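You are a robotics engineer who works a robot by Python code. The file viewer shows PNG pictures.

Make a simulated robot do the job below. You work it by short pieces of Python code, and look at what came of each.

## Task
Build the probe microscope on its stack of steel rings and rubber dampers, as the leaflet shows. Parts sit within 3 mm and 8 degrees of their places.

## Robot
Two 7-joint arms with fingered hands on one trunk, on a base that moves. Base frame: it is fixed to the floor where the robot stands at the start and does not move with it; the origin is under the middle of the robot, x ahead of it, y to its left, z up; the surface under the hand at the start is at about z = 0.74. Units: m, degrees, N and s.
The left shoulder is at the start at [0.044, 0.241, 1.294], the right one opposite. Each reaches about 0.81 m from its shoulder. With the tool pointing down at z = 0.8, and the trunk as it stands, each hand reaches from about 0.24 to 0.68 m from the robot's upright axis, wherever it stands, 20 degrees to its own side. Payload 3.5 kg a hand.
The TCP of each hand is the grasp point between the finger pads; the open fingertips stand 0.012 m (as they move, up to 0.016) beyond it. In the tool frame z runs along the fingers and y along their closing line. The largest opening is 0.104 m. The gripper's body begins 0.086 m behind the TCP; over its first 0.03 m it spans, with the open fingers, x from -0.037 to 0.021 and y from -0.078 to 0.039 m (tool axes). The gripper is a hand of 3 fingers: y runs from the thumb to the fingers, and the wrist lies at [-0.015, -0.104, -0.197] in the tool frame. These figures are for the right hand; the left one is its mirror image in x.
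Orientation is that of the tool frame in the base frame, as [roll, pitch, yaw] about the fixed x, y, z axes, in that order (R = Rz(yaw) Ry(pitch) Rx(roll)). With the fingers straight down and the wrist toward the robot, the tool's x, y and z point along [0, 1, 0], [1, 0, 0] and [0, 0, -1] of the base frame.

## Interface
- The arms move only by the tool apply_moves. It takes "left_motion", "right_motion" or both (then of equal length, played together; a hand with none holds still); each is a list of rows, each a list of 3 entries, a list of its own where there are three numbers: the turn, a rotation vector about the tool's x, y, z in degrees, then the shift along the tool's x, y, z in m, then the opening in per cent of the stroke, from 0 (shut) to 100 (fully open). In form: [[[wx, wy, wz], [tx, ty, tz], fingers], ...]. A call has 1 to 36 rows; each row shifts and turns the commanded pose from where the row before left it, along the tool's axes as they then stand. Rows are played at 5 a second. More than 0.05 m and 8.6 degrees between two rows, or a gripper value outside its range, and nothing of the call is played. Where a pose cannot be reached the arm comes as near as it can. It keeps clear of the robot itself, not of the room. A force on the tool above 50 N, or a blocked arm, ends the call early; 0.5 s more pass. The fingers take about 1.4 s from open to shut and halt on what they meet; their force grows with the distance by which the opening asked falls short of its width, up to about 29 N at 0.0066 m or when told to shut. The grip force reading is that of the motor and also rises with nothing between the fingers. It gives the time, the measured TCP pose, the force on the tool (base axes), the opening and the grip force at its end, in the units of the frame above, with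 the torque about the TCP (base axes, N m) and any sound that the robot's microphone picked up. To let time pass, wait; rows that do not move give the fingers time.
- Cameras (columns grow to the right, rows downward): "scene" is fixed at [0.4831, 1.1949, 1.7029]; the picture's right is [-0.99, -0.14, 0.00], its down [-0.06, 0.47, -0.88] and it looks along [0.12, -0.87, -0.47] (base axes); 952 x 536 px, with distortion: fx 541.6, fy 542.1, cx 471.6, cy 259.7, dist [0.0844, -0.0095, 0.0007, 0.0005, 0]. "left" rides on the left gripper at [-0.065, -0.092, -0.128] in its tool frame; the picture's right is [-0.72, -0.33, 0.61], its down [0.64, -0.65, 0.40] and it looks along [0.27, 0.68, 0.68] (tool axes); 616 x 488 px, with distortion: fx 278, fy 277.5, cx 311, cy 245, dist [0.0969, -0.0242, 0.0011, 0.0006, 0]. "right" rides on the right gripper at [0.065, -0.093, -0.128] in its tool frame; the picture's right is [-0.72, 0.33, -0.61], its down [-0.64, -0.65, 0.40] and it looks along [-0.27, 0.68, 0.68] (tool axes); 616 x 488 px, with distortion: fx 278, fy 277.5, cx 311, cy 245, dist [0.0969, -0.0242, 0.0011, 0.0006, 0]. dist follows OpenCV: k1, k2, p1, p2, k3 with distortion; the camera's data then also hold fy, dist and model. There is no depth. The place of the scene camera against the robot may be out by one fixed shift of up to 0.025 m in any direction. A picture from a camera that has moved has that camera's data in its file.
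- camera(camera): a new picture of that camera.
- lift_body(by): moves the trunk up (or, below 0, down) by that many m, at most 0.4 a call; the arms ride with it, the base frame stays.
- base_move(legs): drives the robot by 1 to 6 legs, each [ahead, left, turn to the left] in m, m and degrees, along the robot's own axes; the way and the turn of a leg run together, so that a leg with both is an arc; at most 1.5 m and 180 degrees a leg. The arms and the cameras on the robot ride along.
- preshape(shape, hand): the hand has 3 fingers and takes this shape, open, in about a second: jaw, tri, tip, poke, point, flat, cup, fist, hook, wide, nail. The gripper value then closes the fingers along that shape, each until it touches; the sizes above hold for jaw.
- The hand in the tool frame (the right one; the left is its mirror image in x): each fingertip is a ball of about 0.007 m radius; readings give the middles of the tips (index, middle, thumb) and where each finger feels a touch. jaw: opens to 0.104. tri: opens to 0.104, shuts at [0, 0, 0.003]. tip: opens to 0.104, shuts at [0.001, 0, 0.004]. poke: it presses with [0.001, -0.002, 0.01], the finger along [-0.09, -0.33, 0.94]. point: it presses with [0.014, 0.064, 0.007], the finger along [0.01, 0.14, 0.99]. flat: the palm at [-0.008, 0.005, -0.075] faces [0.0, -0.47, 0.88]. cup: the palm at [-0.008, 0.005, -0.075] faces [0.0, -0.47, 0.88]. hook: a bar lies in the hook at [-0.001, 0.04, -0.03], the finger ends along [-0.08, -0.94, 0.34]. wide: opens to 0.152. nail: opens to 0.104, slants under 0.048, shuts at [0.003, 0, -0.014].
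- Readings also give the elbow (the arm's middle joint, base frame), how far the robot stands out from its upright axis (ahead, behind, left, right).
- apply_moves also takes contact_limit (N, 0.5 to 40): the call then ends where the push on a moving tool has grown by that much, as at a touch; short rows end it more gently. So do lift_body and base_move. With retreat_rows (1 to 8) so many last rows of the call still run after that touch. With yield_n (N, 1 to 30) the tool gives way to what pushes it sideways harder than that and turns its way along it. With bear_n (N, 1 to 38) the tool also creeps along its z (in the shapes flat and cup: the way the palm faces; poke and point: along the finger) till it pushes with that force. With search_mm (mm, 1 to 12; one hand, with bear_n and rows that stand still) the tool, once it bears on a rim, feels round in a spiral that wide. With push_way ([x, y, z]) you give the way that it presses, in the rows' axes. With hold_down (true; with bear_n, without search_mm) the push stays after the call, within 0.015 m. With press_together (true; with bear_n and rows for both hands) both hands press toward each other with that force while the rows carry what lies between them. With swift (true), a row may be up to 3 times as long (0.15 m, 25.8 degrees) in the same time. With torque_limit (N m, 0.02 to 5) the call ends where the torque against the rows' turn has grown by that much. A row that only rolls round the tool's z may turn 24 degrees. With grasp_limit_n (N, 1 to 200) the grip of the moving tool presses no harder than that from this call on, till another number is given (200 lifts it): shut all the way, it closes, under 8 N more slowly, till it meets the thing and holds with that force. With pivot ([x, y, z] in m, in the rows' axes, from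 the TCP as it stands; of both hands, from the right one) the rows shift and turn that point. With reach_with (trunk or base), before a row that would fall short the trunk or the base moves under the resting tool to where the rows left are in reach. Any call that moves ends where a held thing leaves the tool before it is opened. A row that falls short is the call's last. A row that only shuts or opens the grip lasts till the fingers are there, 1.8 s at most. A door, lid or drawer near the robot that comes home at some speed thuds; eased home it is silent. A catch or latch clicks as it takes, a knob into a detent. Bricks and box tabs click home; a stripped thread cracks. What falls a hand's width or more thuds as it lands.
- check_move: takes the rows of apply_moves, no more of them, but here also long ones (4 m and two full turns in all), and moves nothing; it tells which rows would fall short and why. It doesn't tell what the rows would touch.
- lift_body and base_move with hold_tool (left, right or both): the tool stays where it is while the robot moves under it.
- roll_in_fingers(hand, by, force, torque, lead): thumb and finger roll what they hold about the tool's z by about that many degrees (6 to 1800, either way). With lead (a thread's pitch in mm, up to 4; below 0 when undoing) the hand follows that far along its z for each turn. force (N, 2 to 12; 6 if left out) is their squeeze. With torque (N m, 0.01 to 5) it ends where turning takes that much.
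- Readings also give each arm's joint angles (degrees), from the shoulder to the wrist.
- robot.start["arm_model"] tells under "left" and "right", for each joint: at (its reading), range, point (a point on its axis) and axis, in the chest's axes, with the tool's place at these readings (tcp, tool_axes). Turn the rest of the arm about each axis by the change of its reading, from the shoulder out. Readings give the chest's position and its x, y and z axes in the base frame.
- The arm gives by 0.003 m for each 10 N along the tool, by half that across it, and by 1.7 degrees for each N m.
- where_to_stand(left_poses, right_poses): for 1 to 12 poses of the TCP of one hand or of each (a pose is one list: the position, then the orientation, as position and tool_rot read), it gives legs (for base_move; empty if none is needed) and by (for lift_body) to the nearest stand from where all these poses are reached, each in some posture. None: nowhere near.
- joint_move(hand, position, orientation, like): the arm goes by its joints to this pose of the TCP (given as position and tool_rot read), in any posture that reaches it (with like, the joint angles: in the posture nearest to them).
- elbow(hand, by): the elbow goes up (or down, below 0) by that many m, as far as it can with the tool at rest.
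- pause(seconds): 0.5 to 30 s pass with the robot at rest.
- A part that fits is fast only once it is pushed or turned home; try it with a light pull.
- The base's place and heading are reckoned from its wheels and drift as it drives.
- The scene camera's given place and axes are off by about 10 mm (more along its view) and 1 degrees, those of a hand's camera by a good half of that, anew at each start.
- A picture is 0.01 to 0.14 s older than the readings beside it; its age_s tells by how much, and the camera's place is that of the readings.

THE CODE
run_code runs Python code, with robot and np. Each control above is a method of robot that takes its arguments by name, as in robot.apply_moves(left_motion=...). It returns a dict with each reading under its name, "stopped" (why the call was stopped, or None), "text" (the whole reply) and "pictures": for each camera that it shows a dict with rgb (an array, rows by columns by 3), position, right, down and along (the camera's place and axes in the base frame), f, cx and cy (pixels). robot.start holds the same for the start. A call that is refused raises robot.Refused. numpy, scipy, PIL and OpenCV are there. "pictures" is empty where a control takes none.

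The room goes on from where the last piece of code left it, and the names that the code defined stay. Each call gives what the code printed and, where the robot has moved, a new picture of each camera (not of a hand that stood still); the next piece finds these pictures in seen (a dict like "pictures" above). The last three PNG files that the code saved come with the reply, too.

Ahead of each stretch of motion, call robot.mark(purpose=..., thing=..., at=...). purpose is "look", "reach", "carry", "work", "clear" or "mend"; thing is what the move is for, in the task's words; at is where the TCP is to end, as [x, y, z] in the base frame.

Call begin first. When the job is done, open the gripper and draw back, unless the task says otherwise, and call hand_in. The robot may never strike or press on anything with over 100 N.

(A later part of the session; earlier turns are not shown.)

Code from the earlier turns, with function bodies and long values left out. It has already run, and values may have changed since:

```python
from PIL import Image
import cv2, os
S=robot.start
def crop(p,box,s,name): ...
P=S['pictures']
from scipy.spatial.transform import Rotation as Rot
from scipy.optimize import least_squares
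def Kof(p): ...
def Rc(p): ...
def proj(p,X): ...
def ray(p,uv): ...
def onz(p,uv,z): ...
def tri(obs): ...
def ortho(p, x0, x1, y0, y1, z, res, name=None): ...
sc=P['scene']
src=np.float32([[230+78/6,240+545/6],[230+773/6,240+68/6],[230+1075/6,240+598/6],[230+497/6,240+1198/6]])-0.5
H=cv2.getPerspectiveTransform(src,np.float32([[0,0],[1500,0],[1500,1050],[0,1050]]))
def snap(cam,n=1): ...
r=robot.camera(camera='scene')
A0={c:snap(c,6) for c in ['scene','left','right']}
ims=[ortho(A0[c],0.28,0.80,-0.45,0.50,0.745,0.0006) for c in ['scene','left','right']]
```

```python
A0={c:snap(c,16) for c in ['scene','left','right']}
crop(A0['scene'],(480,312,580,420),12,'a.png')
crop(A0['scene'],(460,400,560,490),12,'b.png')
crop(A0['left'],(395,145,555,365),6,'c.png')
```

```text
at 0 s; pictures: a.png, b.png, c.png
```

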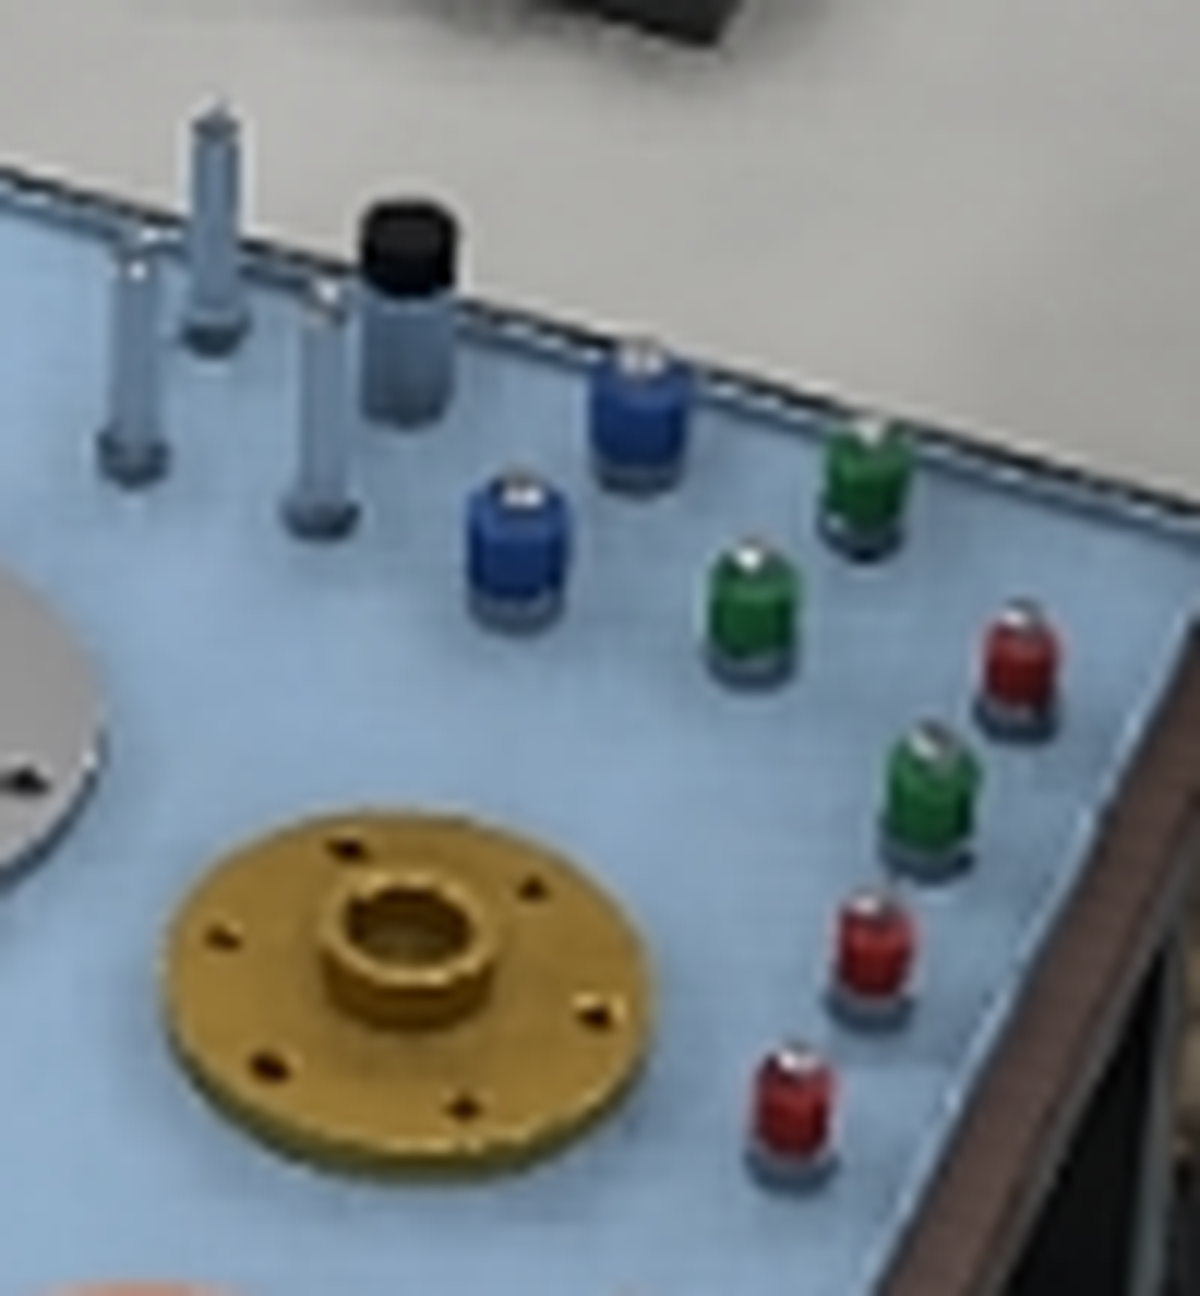

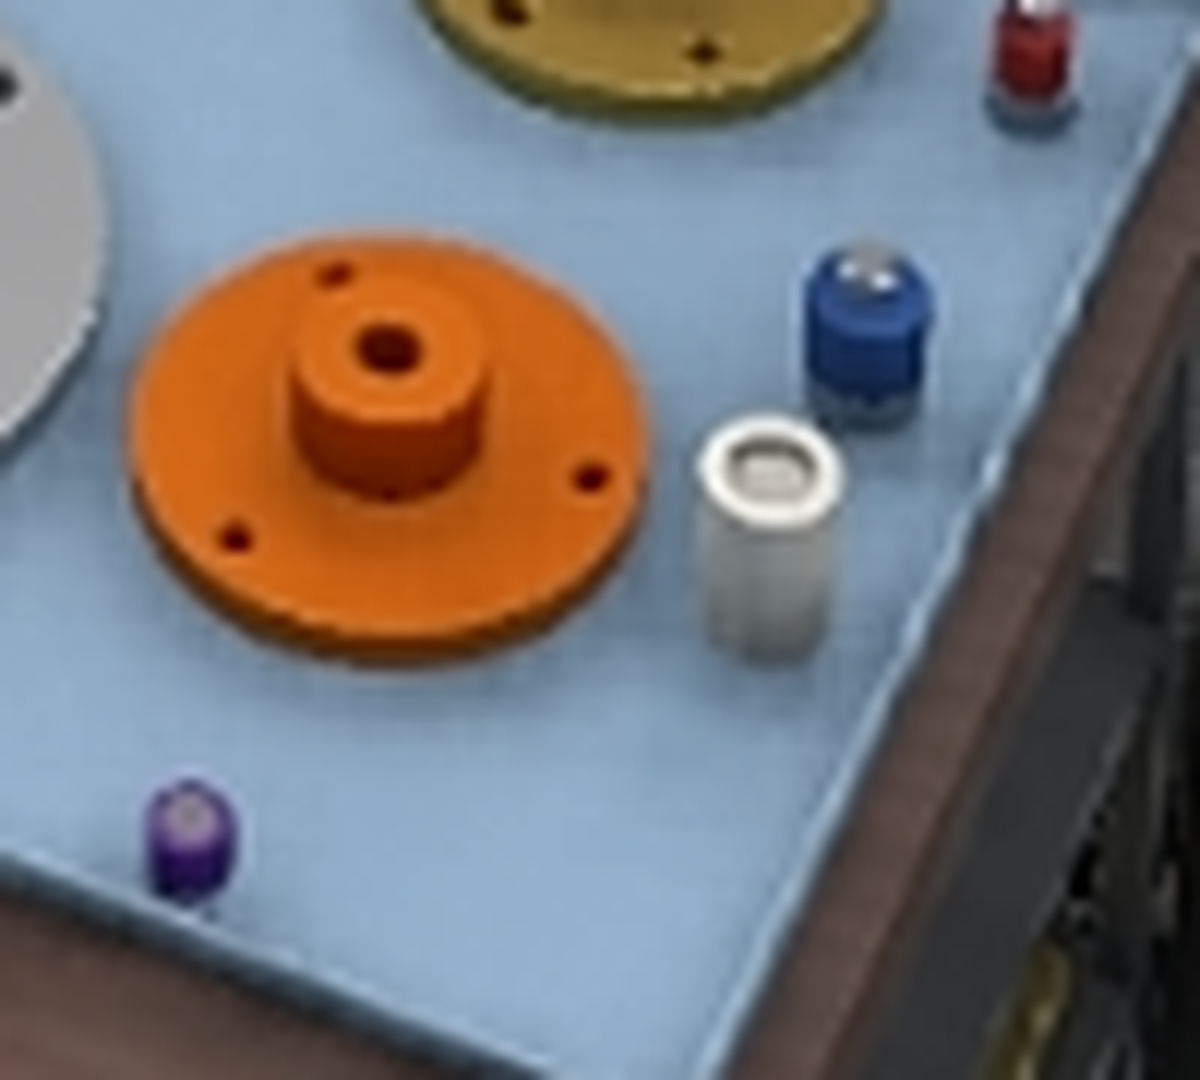

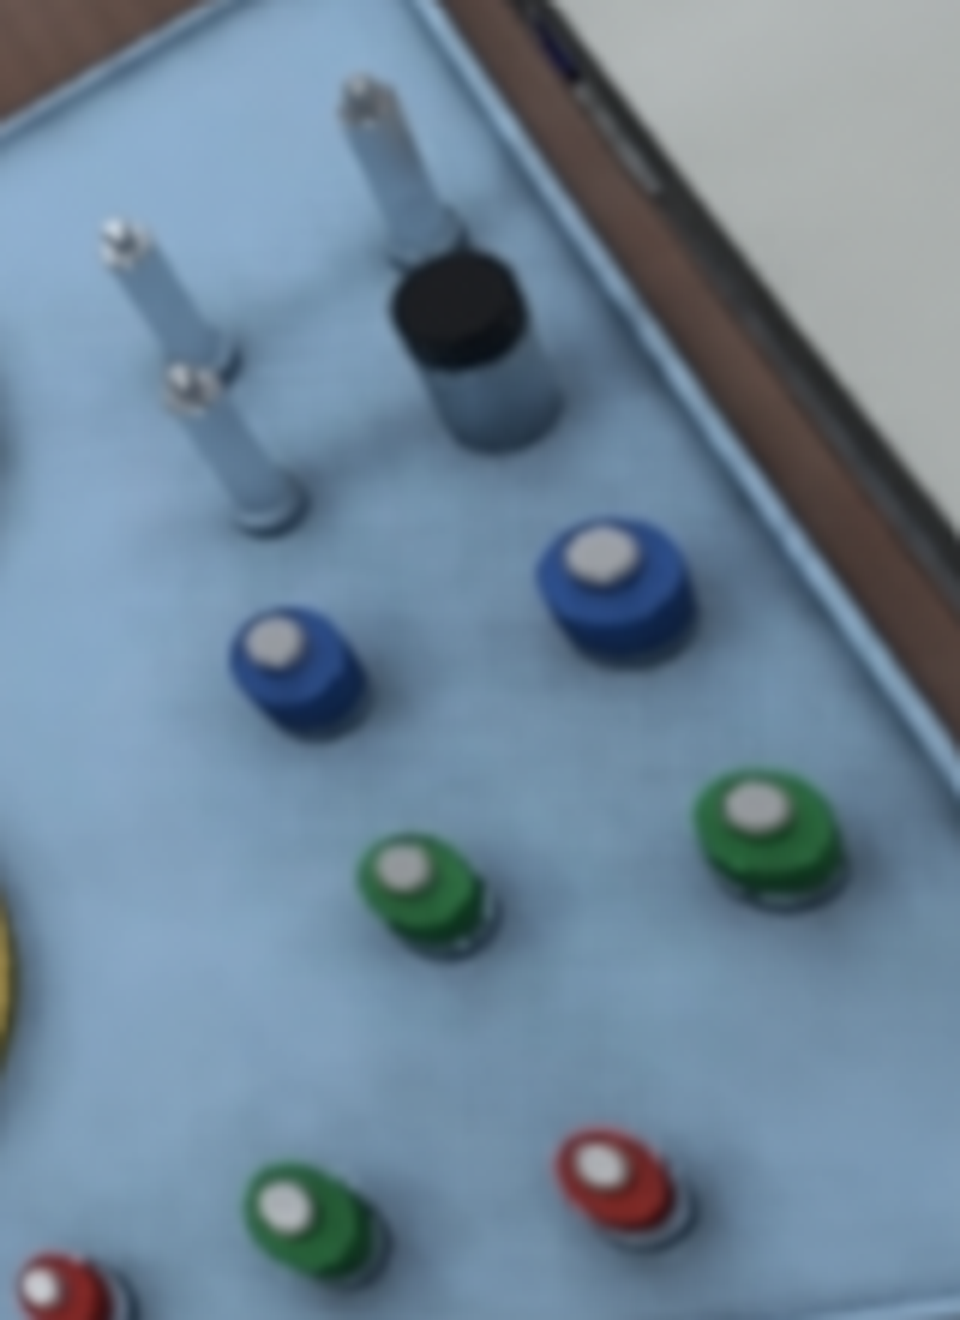

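```python
sc=A0['scene']
Image.fromarray(cv2.warpPerspective(sc['rgb'],H,(1500,1050),flags=cv2.INTER_LANCZOS4)).save('a.png')
def sharp(im,s=1.2,a=1.5):
    f=im.astype(np.float32); g=cv2.GaussianBlur(f,(0,0),s); return np.clip(f+a*(f-g),0,255).astype(np.uint8)
im=crop(sharp(A0['right']['rgb']),(150,0,380,135),7,'b.png'); im.rotate(52,expand=True,resample=Image.BICUBIC).save('b.png')
im=crop(sharp(A0['left']['rgb']),(170,0,375,210),6,'c.png')
```

```text
at 0 s; pictures: a.png, b.png, c.png
```

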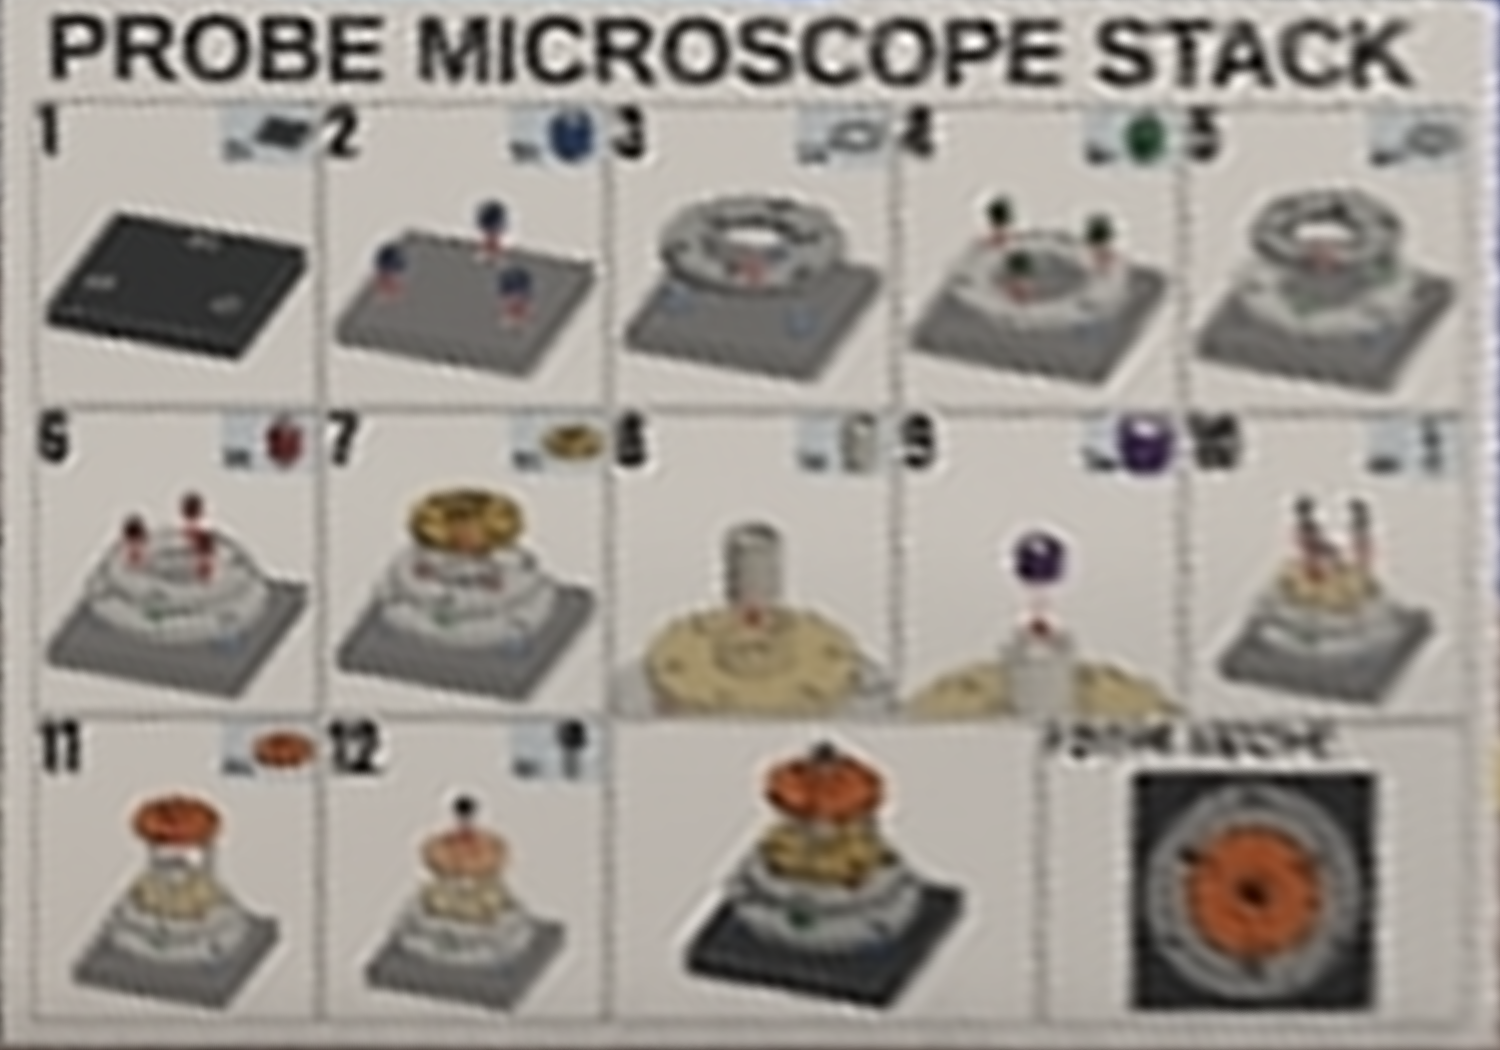

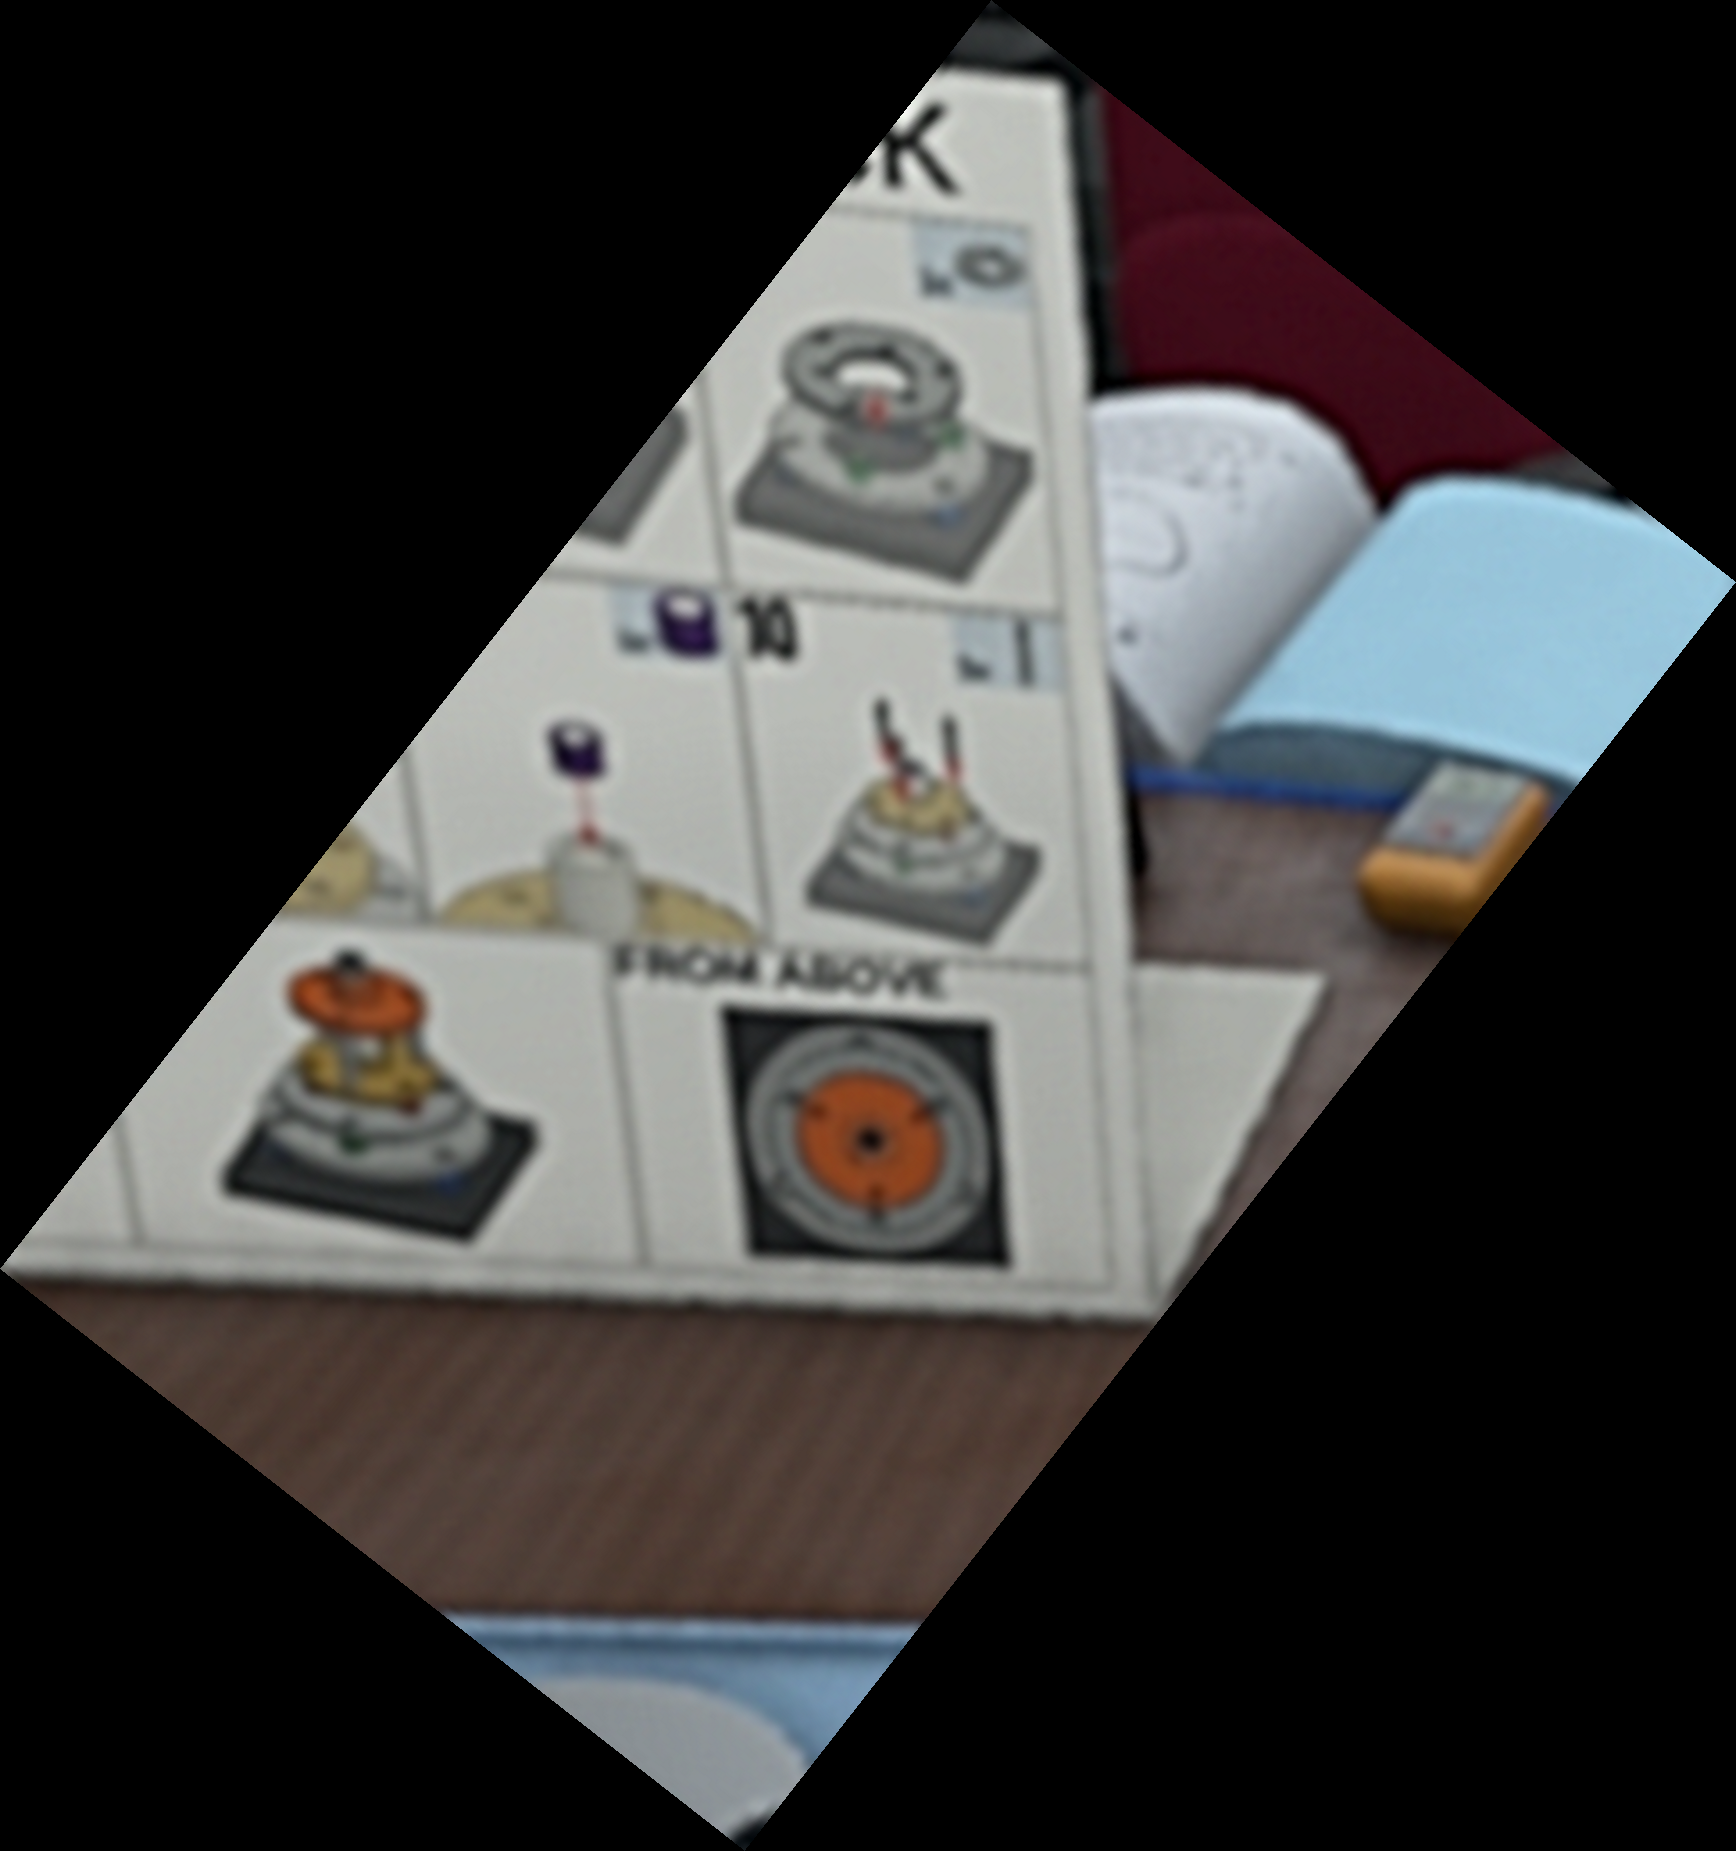

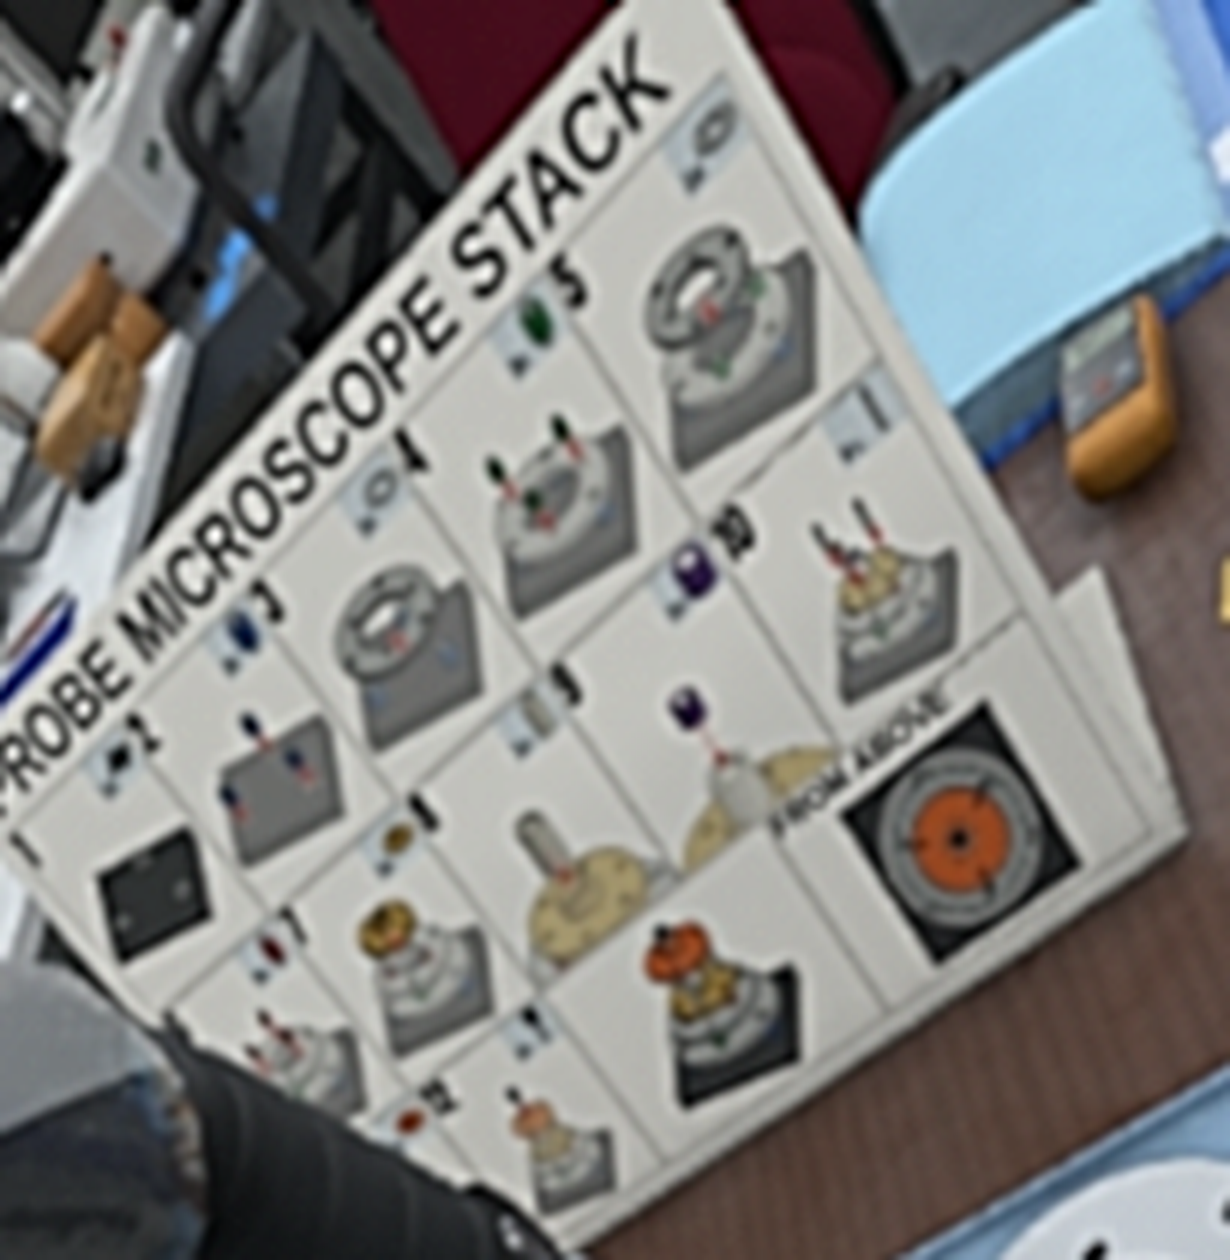

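```python
from scipy.ndimage import map_coordinates, gaussian_filter1d
def samp(p,X):
    uv=proj(p,X.reshape(-1,3)); im=p.setdefault('_f',p['rgb'].astype(np.float32))
    v=np.stack([map_coordinates(im[...,c],[uv[:,1],uv[:,0]],order=1,mode='nearest') for c in range(3)],1)
    ok=(uv[:,0]>1)&(uv[:,0]<im.shape[1]-2)&(uv[:,1]>1)&(uv[:,1]<im.shape[0]-2)
    return v.reshape(X.shape),ok.reshape(X.shape[:-1])
def fitc(p,C,r,win=0.003,w=None,arc=None,fixr=False,it=3,n=48,ax=None):
    """circle in horizontal plane; w = colour weight whose outward gradient is maximised (None = any)"""
    C=np.array(C,float); a=np.linspace(0,2*np.pi,n,endpoint=False) if arc is None else np.radians(np.concatenate([np.linspace(x,y,max(4,int(n*(y-x)/360))) for x,y in np.reshape(arc,(-1,2))]))
    e1,e2=(np.array([1.,0,0]),np.array([0,1.,0])) if ax is None else ax
    U=np.cos(a)[:,None]*e1+np.sin(a)[:,None]*e2
    pix=np.linalg.norm(C-p['position'])/p['f']
    for k in range(it):
        s=np.linspace(-win-2*pix,win+2*pix,81); ds=s[1]-s[0]
        X=C+U[:,None,:]*np.maximum(r+s,0)[None,:,None]
        v,ok=samp(p,X); g=gaussian_filter1d(v,0.5*pix/ds,axis=1,order=1)
        m=np.linalg.norm(g,axis=2) if w is None else g@np.array(w,float)
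        m=m*(np.abs(s)<=win); j=np.clip(m.argmax(1),1,79); i=np.arange(len(a))
        y0,y1,y2=m[i,j-1],m[i,j],m[i,j+1]; d=np.clip(0.5*(y0-y2)/np.minimum(y0-2*y1+y2,-1e-6),-1,1)
        rr=r+s[j]+d*ds; good=ok.all(1)&(y1>0.25*np.median(y1))&(y0>0)&(y2>0)
        if good.sum()<5: return None
        Q=np.c_[np.cos(a),np.sin(a)][good]*rr[good,None]
        f=lambda x:np.linalg.norm(Q-x[:2],axis=1)-(r if fixr else x[2])
        o=least_squares(f,[0,0,r],loss='cauchy',f_scale=0.3*pix,x_scale=1e-3)
        pts=C+Q[:,:1]*e1+Q[:,1:]*e2
        C=C+o.x[0]*e1+o.x[1]*e2; r=r if fixr else o.x[2]; win=max(win*0.7,pix*0.8)
    return dict(C=C,r=r,uv=proj(p,C)[0],mad=np.median(np.abs(o.fun)),n=int(good.sum()),pts=pts,res=o.fun)
def o2w(col,row): return np.array([0.80-row*0.0006,0.50-col*0.0006,0.745])
seeds={
'Bo1':{'scene':(483,34)},'Bo2':{'scene':(327,173),'left':(250,152)},'Bo3':{'scene':(526,238),'left':(461,218)},
'Bi1':{'scene':(381,77),'left':(308,51)},'Bi2':{'scene':(539,128),'left':(474,104),'right':(479,102)},'Bi3':{'scene':(415,239),'left':(345,220)},
'So1':{'scene':(689,149),'left':(632,124),'right':(635,124)},'So2':{'scene':(847,200),'left':(798,176),'right':(795,176)},'So3':{'scene':(724,311),'left':(670,293),'right':(672,290)},
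'Si1':{'scene':(774,153),'left':(722,129),'right':(722,130)},'Si2':{'scene':(686,234),'left':(630,214),'right':(632,212)},'Si3':{'scene':(799,271),'left':(749,251),'right':(748,249)},
'Yo1':{'scene':(587,414),'left':(527,404)},'Yo2':{'scene':(704,433),'left':(651,422)},'Yo3':{'scene':(629,526),'left':(573,519)},
'Yi1':{'scene':(651,392),'left':(594,379)},'Yi2':{'scene':(577,484),'left':(518,474)},'Yi3':{'scene':(693,501),'left':(639,492)},
'O1':{'scene':(456,369),'left':(388,356)},'O2':{'scene':(339,349)},'O3':{'scene':(380,459)},'Oc':{'scene':(425,389),'left':(296,356)},
'P1':{'scene':(1385,473),'right':(1321,444)},'P2':{'right':(1526,516)},'P3':{'scene':(1548,336)}}
OBS=[] # (name, view, uv, weight)
for k,d in seeds.items():
    for c,(u,v) in d.items():
        f=fitc(A0[c],o2w(u,v),0.005,0.003,w=(1,1,1))
        print(k,c,f['C'],round(f['r']*2e3,1),round(f['mad']*1e3,2)); OBS.append((k,c,f['uv'],1.))
```

```text
Bo1 scene [0.7798 0.2108 0.745 ] 13.2 0.33
Bo2 scene [0.696 0.304 0.745] 13.1 0.28
Bo2 left [0.7084 0.3487 0.745 ] 10.4 0.25
Bo3 scene [0.6572 0.1849 0.745 ] 12.9 0.18
Bo3 left [0.6686 0.2232 0.745 ] 11.3 0.27
Bi1 scene [0.7537 0.2717 0.745 ] 10.9 0.26
Bi1 left [0.769  0.3148 0.745 ] 9.3 0.34
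Bi2 scene [0.7233 0.1771 0.745 ] 11.1 0.19
Bi2 left [0.7374 0.2156 0.745 ] 8.8 0.28
Bi2 right [0.7369 0.2116 0.745 ] 9.2 0.25
Bi3 scene [0.6562 0.2518 0.745 ] 10.4 0.19
Bi3 left [0.6673 0.2928 0.745 ] 8.8 0.31
So1 scene [0.7102 0.0865 0.745 ] 9.5 0.22
So1 left [0.7253 0.1208 0.745 ] 9.3 0.18
So1 right [0.7247 0.1191 0.745 ] 9.2 0.17
So2 scene [ 0.6799 -0.0074  0.745 ] 10.0 0.26
So2 left [0.694  0.0214 0.745 ] 10.2 0.18
So2 right [0.6939 0.0229 0.745 ] 9.5 0.39
So3 scene [0.6135 0.0656 0.745 ] 8.8 0.37
So3 left [0.624  0.0981 0.745 ] 10.6 0.16
So3 right [0.6261 0.0974 0.745 ] 10.1 0.2
Si1 scene [0.7071 0.036  0.745 ] 8.9 0.16
Si1 left [0.7222 0.067  0.745 ] 7.7 0.22
Si1 right [0.7217 0.0671 0.745 ] 7.7 0.24
Si2 scene [0.6596 0.0884 0.745 ] 7.8 0.25
Si2 left [0.6717 0.1222 0.745 ] 7.7 0.16
Si2 right [0.6726 0.1206 0.745 ] 7.3 0.15
Si3 scene [0.6369 0.0207 0.745 ] 7.5 0.61
Si3 left [0.6494 0.0507 0.745 ] 8.5 0.15
Si3 right [0.6504 0.0514 0.745 ] 7.5 0.19
Yo1 scene [0.5515 0.1481 0.745 ] 7.9 0.19
Yo1 left [0.5579 0.1839 0.745 ] 7.8 0.25
Yo2 scene [0.5401 0.0785 0.745 ] 7.9 0.26
Yo2 left [0.5473 0.1096 0.745 ] 9.0 0.21
Yo3 scene [0.4839 0.1235 0.745 ] 7.1 0.23
Yo3 left [0.4885 0.1565 0.745 ] 9.1 0.08
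Yi1 scene [0.5651 0.11   0.745 ] 6.8 0.25
Yi1 left [0.5729 0.1438 0.745 ] 6.5 0.16
Yi2 scene [0.51   0.1544 0.745 ] 5.7 0.24
Yi2 left [0.5157 0.1893 0.745 ] 6.8 0.12
Yi3 scene [0.4995 0.0853 0.745 ] 6.1 0.32
Yi3 left [0.5051 0.1168 0.745 ] 6.9 0.12
O1 scene [0.5794 0.2271 0.745 ] 7.1 0.22
O1 left [0.5867 0.2676 0.745 ] 6.5 0.17
O2 scene [0.5906 0.2967 0.745 ] 6.5 0.13
O3 scene [0.5247 0.2723 0.745 ] 6.6 0.18
Oc scene [0.5667 0.2449 0.745 ] 13.0 0.24
Oc left [0.5861 0.3228 0.745 ] 12.6 0.39
P1 scene [ 0.5154 -0.3309  0.745 ] 12.7 0.21
P1 right [ 0.5334 -0.2923  0.745 ] 13.1 0.05
P2 right [ 0.4905 -0.4156  0.745 ] 13.1 0.16
P3 scene [ 0.598  -0.4288  0.745 ] 12.8 0.43
at 0 s; pictures: none, as the robot has not moved
```

```python
def toolR(rot): return Rot.from_euler('xyz',rot,degrees=True).as_matrix()
VIEWS={}
def addview(name,cam,p,st=None):
    v=dict(cam=cam,p=p)
    if cam!='scene': v['R']=toolR(st[cam+'_tool_rot']); v['t']=np.array(st[cam+'_position'],float)
    VIEWS[name]=v; return v
for c in A0: addview(c,c,A0[c],S)
CAL={c:np.zeros(6) for c in ['scene','left','right']}
def corr(p,x):
    R=Rc(p); R2=Rot.from_rotvec(x[:3]).as_matrix()@R
    q={k:v for k,v in p.items()}; q['right'],q['down'],q['along']=R2; q['position']=p['position']+R.T@x[3:]; return q
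def cv(name):
    v=VIEWS[name]; v['p'].setdefault('_f',v['p']['rgb'].astype(np.float32)); q=corr(v['p'],CAL[v['cam']])
    return corr(q,v['d']) if 'd' in v else q
def pa(u,v): return np.array([480+u/12-0.5,312+v/12-0.5])
def pl(u,v): return np.array([395+u/6-0.5,145+v/6-0.5])
def pr(u,v): return np.array([u/3-0.5,v/3-0.5])
man={'b1':{'scene':pa(520,479),'left':pl(275,643),'right':pr(149,584)},
'b2':{'scene':pa(642,345),'left':pl(602,555),'right':pr(243,741)},
'g1':{'scene':pa(753,547),'left':pl(404,867)},'g2':{'scene':pa(870,420),'left':pl(757,806),'right':pr(5,830)},
'g3':{'scene':pa(934,733),'left':pl(286,1207)},'r1':{'scene':pa(1023,607),'left':pl(600,1165)},
'r2':{'scene':pa(876,895),'left':pl(41,1287)},'r3':{'scene':pa(795,1050),'left':(240+503/4-.5,120+993/4-.5)},
'k':{'scene':pa(410,226),'left':pl(458,297),'right':pr(434,654)},
'p1':{'scene':pa(138,240),'left':pl(119,232),'right':pr(478,486)},'p2':{'scene':pa(216,108),'left':pl(362,88),'right':pr(575,600)},'p3':{'scene':pa(326,288),'left':pl(186,377),'right':pr(348,512)}}
for k,d in man.items():
    for c,uv in d.items(): OBS.append((k,c,np.array(uv),0.5))
LM={}
def BA(extra=None,verbose=True,pose_sig=(np.radians(0.06),0.0002),fixcal=False):
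    names=sorted({o[0] for o in OBS if sum(q[0]==o[0] for q in OBS)>=2}); obs=[o for o in OBS if o[0] in names]
    for n in names:
        if n not in LM: LM[n]=tri([(cv(o[1]),o[2]) for o in obs if o[0]==n])[0]
    vs=sorted({o[1] for o in obs}); hv=[v for v in vs if VIEWS[v]['cam']!='scene']; cams=['scene','left','right']
    ni={n:i for i,n in enumerate(names)}
    G={v:([ni[o[0]] for o in obs if o[1]==v],np.array([o[2] for o in obs if o[1]==v]),np.array([o[3] for o in obs if o[1]==v])) for v in vs}
    sig={'scene':np.r_[[0.015]*3,[0.02]*3],'left':np.r_[[0.008]*3,[0.004]*3],'right':np.r_[[0.008]*3,[0.004]*3]}
    ps=np.r_[[pose_sig[0]]*3,[pose_sig[1]]*3]
    def un(x): return {c:x[6*i:6*i+6] for i,c in enumerate(cams)},{v:x[18+6*i:24+6*i] for i,v in enumerate(hv)},x[18+6*len(hv):].reshape(-1,3)
    def f(x):
        C,D,L=un(x); r=[]
        for v in vs:
            q=corr(VIEWS[v]['p'],C[VIEWS[v]['cam']])
            if v in D: q=corr(q,D[v])
            i,uv,w=G[v]; e=(proj(q,L[i])-uv)*w[:,None]/0.25; e=e/np.sqrt(np.sqrt(1+(e**2).sum(1)/4))[:,None]; r.append(e.ravel())
        for c in cams: r.append(C[c]/sig[c])
        for v in hv: r.append(D[v]/(ps*VIEWS[v].get('loose',1)))
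        if extra: r.append(np.array(extra({n:L[i] for n,i in ni.items()},C)))
        return np.concatenate(r)
    x0=np.concatenate([CAL[c] for c in cams]+[VIEWS[v].get('d',np.zeros(6)) for v in hv]+[LM[n] for n in names])
    o=least_squares(f,x0,x_scale=1e-3,max_nfev=30); C,D,L=un(o.x); CAL.update({c:C[c].copy() for c in C})
    for v in D: VIEWS[v]['d']=D[v].copy()
    for n in names: LM[n]=L[ni[n]].copy()
    cov=np.linalg.inv(o.jac.T@o.jac); sd=np.sqrt(np.diag(cov))
    if verbose:
        for i,c in enumerate(cams): print(c,np.degrees(CAL[c][:3]).round(2),(CAL[c][3:]*1e3).round(1),'sd',np.degrees(sd[6*i:6*i+3]).round(2),(sd[6*i+3:6*i+6]*1e3).round(1))
        for v in vs:
            i,uv,w=G[v]; e=np.linalg.norm(proj(cv(v),L[i])-uv,axis=1); print(v,len(i),'med',np.median(e).round(2),'bad',[(names[a],round(b,1)) for a,b in zip(i,e) if b>0.9], '' if v not in D else (np.degrees(D[v][:3]).round(2),(D[v][3:]*1e3).round(1)))
def ex0(L,C):
    r=[]
    for grp in (['Bo2','Bo3','Bi1','Bi2','Bi3'],['So1','So2','So3','Si1','Si2','Si3'],['Yo1','Yo2','Yo3','Yi1','Yi2','Yi3'],['b1','b2'],['g1','g2','g3'],['r1','r2','r3'],['p1','p2','p3']):
        z=np.array([L[n][2] for n in grp]); r+=list((z-z.mean())/0.0001)
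    return r
BA(ex0)
for n in LM: print(n,LM[n])
```

```text
scene [-0.27  0.26  0.08] [ 5.4  9.7 -9.2] sd [0.28 0.34 0.26] [ 9.7  8.4 18.1]
left [ 0.03 -0.14 -0.13] [ 2.  -1.7  8. ] sd [0.29 0.26 0.26] [3.  3.1 2.9]
right [-0.01  0.36  0.01] [ 2.   1.2 -7.9] sd [0.27 0.29 0.26] [3.1 3.1 3. ]
left 31 med 0.08 bad [] (array([ 0., -0., -0.]), array([ 0., -0.,  0.]))
right 15 med 0.07 bad [] (array([-0.  ,  0.01,  0.  ]), array([ 0.,  0., -0.]))
scene 32 med 0.16 bad [] 
Bi1 [0.7476 0.2965 0.762 ]
Bi2 [0.718  0.2035 0.762 ]
Bi3 [0.652  0.2763 0.762 ]
Bo2 [0.6907 0.3284 0.762 ]
Bo3 [0.6532 0.2105 0.762 ]
O1 [0.5762 0.2525 0.7622]
Oc [0.5621 0.2898 0.7823]
P1 [ 0.5159 -0.2804  0.7744]
Si1 [0.7033 0.0632 0.7618]
Si2 [0.656  0.1153 0.7618]
Si3 [0.6345 0.0479 0.7618]
So1 [0.7062 0.1137 0.7618]
So2 [0.6766 0.0203 0.7618]
So3 [0.611  0.0926 0.7618]
Yi1 [0.5632 0.136  0.7615]
Yi2 [0.5092 0.1793 0.7615]
Yi3 [0.4991 0.1108 0.7615]
Yo1 [0.5493 0.1739 0.7615]
Yo2 [0.539  0.1039 0.7615]
Yo3 [0.4835 0.1484 0.7615]
b1 [0.5087 0.0036 0.787 ]
b2 [ 0.4832 -0.0509  0.787 ]
g1 [0.455  0.0164 0.7846]
g2 [ 0.4307 -0.0342  0.7846]
g3 [0.4151 0.0752 0.7846]
k [ 0.5386 -0.0687  0.8045]
p1 [ 0.6003 -0.0337  0.8194]
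p2 [ 0.5868 -0.0879  0.8194]
p3 [ 0.555  -0.0194  0.8195]
r1 [0.3959 0.027  0.7823]
r2 [0.4271 0.1261 0.7823]
r3 [0.4423 0.1752 0.7823]
at 0 s; pictures: none, as the robot has not moved
```

```python
def pose(x,y,z,phi): return [x,y,z,180,0,90+phi]
def W(**k):
    try:
        r=robot.where_to_stand(**k); print(r['text'])
    except Exception as e: print('ERR',e)
PC=np.array([0.535,-0.35]); BR=np.array([0.706,0.259])
print('left all'); W(left_poses=[pose(0.66,0.25,0.76,0),pose(0.58,0.38,0.76,20),pose(0.396,0.027,0.77,-40),pose(0.59,-0.09,0.8,-40),pose(0.58,-0.41,0.79,-50),pose(0.48,-0.40,0.79,-60),pose(0.535,-0.35,0.98,-55)])
print('right all'); W(right_poses=[pose(0.66,0.22,0.76,40),pose(0.58,0.38,0.76,50),pose(0.396,0.027,0.77,30),pose(0.59,-0.09,0.8,20),pose(0.58,-0.41,0.79,-10),pose(0.48,-0.40,0.79,-10),pose(0.535,-0.35,0.98,-10)])
def u(a): return np.array([np.cos(np.radians(a)),np.sin(np.radians(a))])
print('two hands'); W(left_poses=[pose(*(BR-0.064*u(-70)),0.76,-70),pose(*(PC-0.064*u(-100)),0.81,-100)],right_poses=[pose(*(BR-0.064*u(80)),0.76,80),pose(*(PC-0.064*u(50)),0.81,50)])
print('two hands ring'); W(left_poses=[pose(*(BR-0.064*u(-70)),0.76,-70)],right_poses=[pose(*(BR-0.064*u(110)),0.76,110)])
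print('two hands plate'); W(left_poses=[pose(*(PC-0.064*u(-120)),0.81,-120)],right_poses=[pose(*(PC-0.064*u(60)),0.81,60)])
crop(A0['scene'],(540,300,820,536),5,'a.png')
```

```text
left all
legs: [[0.0, 0.0, -60.0]]
by: -0.1
right all
legs: [[0.0, 0.0, 60.0]]
by: -0.1
two hands
legs: None
by: None
two hands ring
legs: [[0.15, 0.15, 0.0], [0.0, 0.0, 15.0]]
by: -0.3
two hands plate
legs: [[0.075, 0.0, 0.0], [0.0, 0.0, -30.0]]
by: -0.3
at 0 s; pictures: scene, a.png
```

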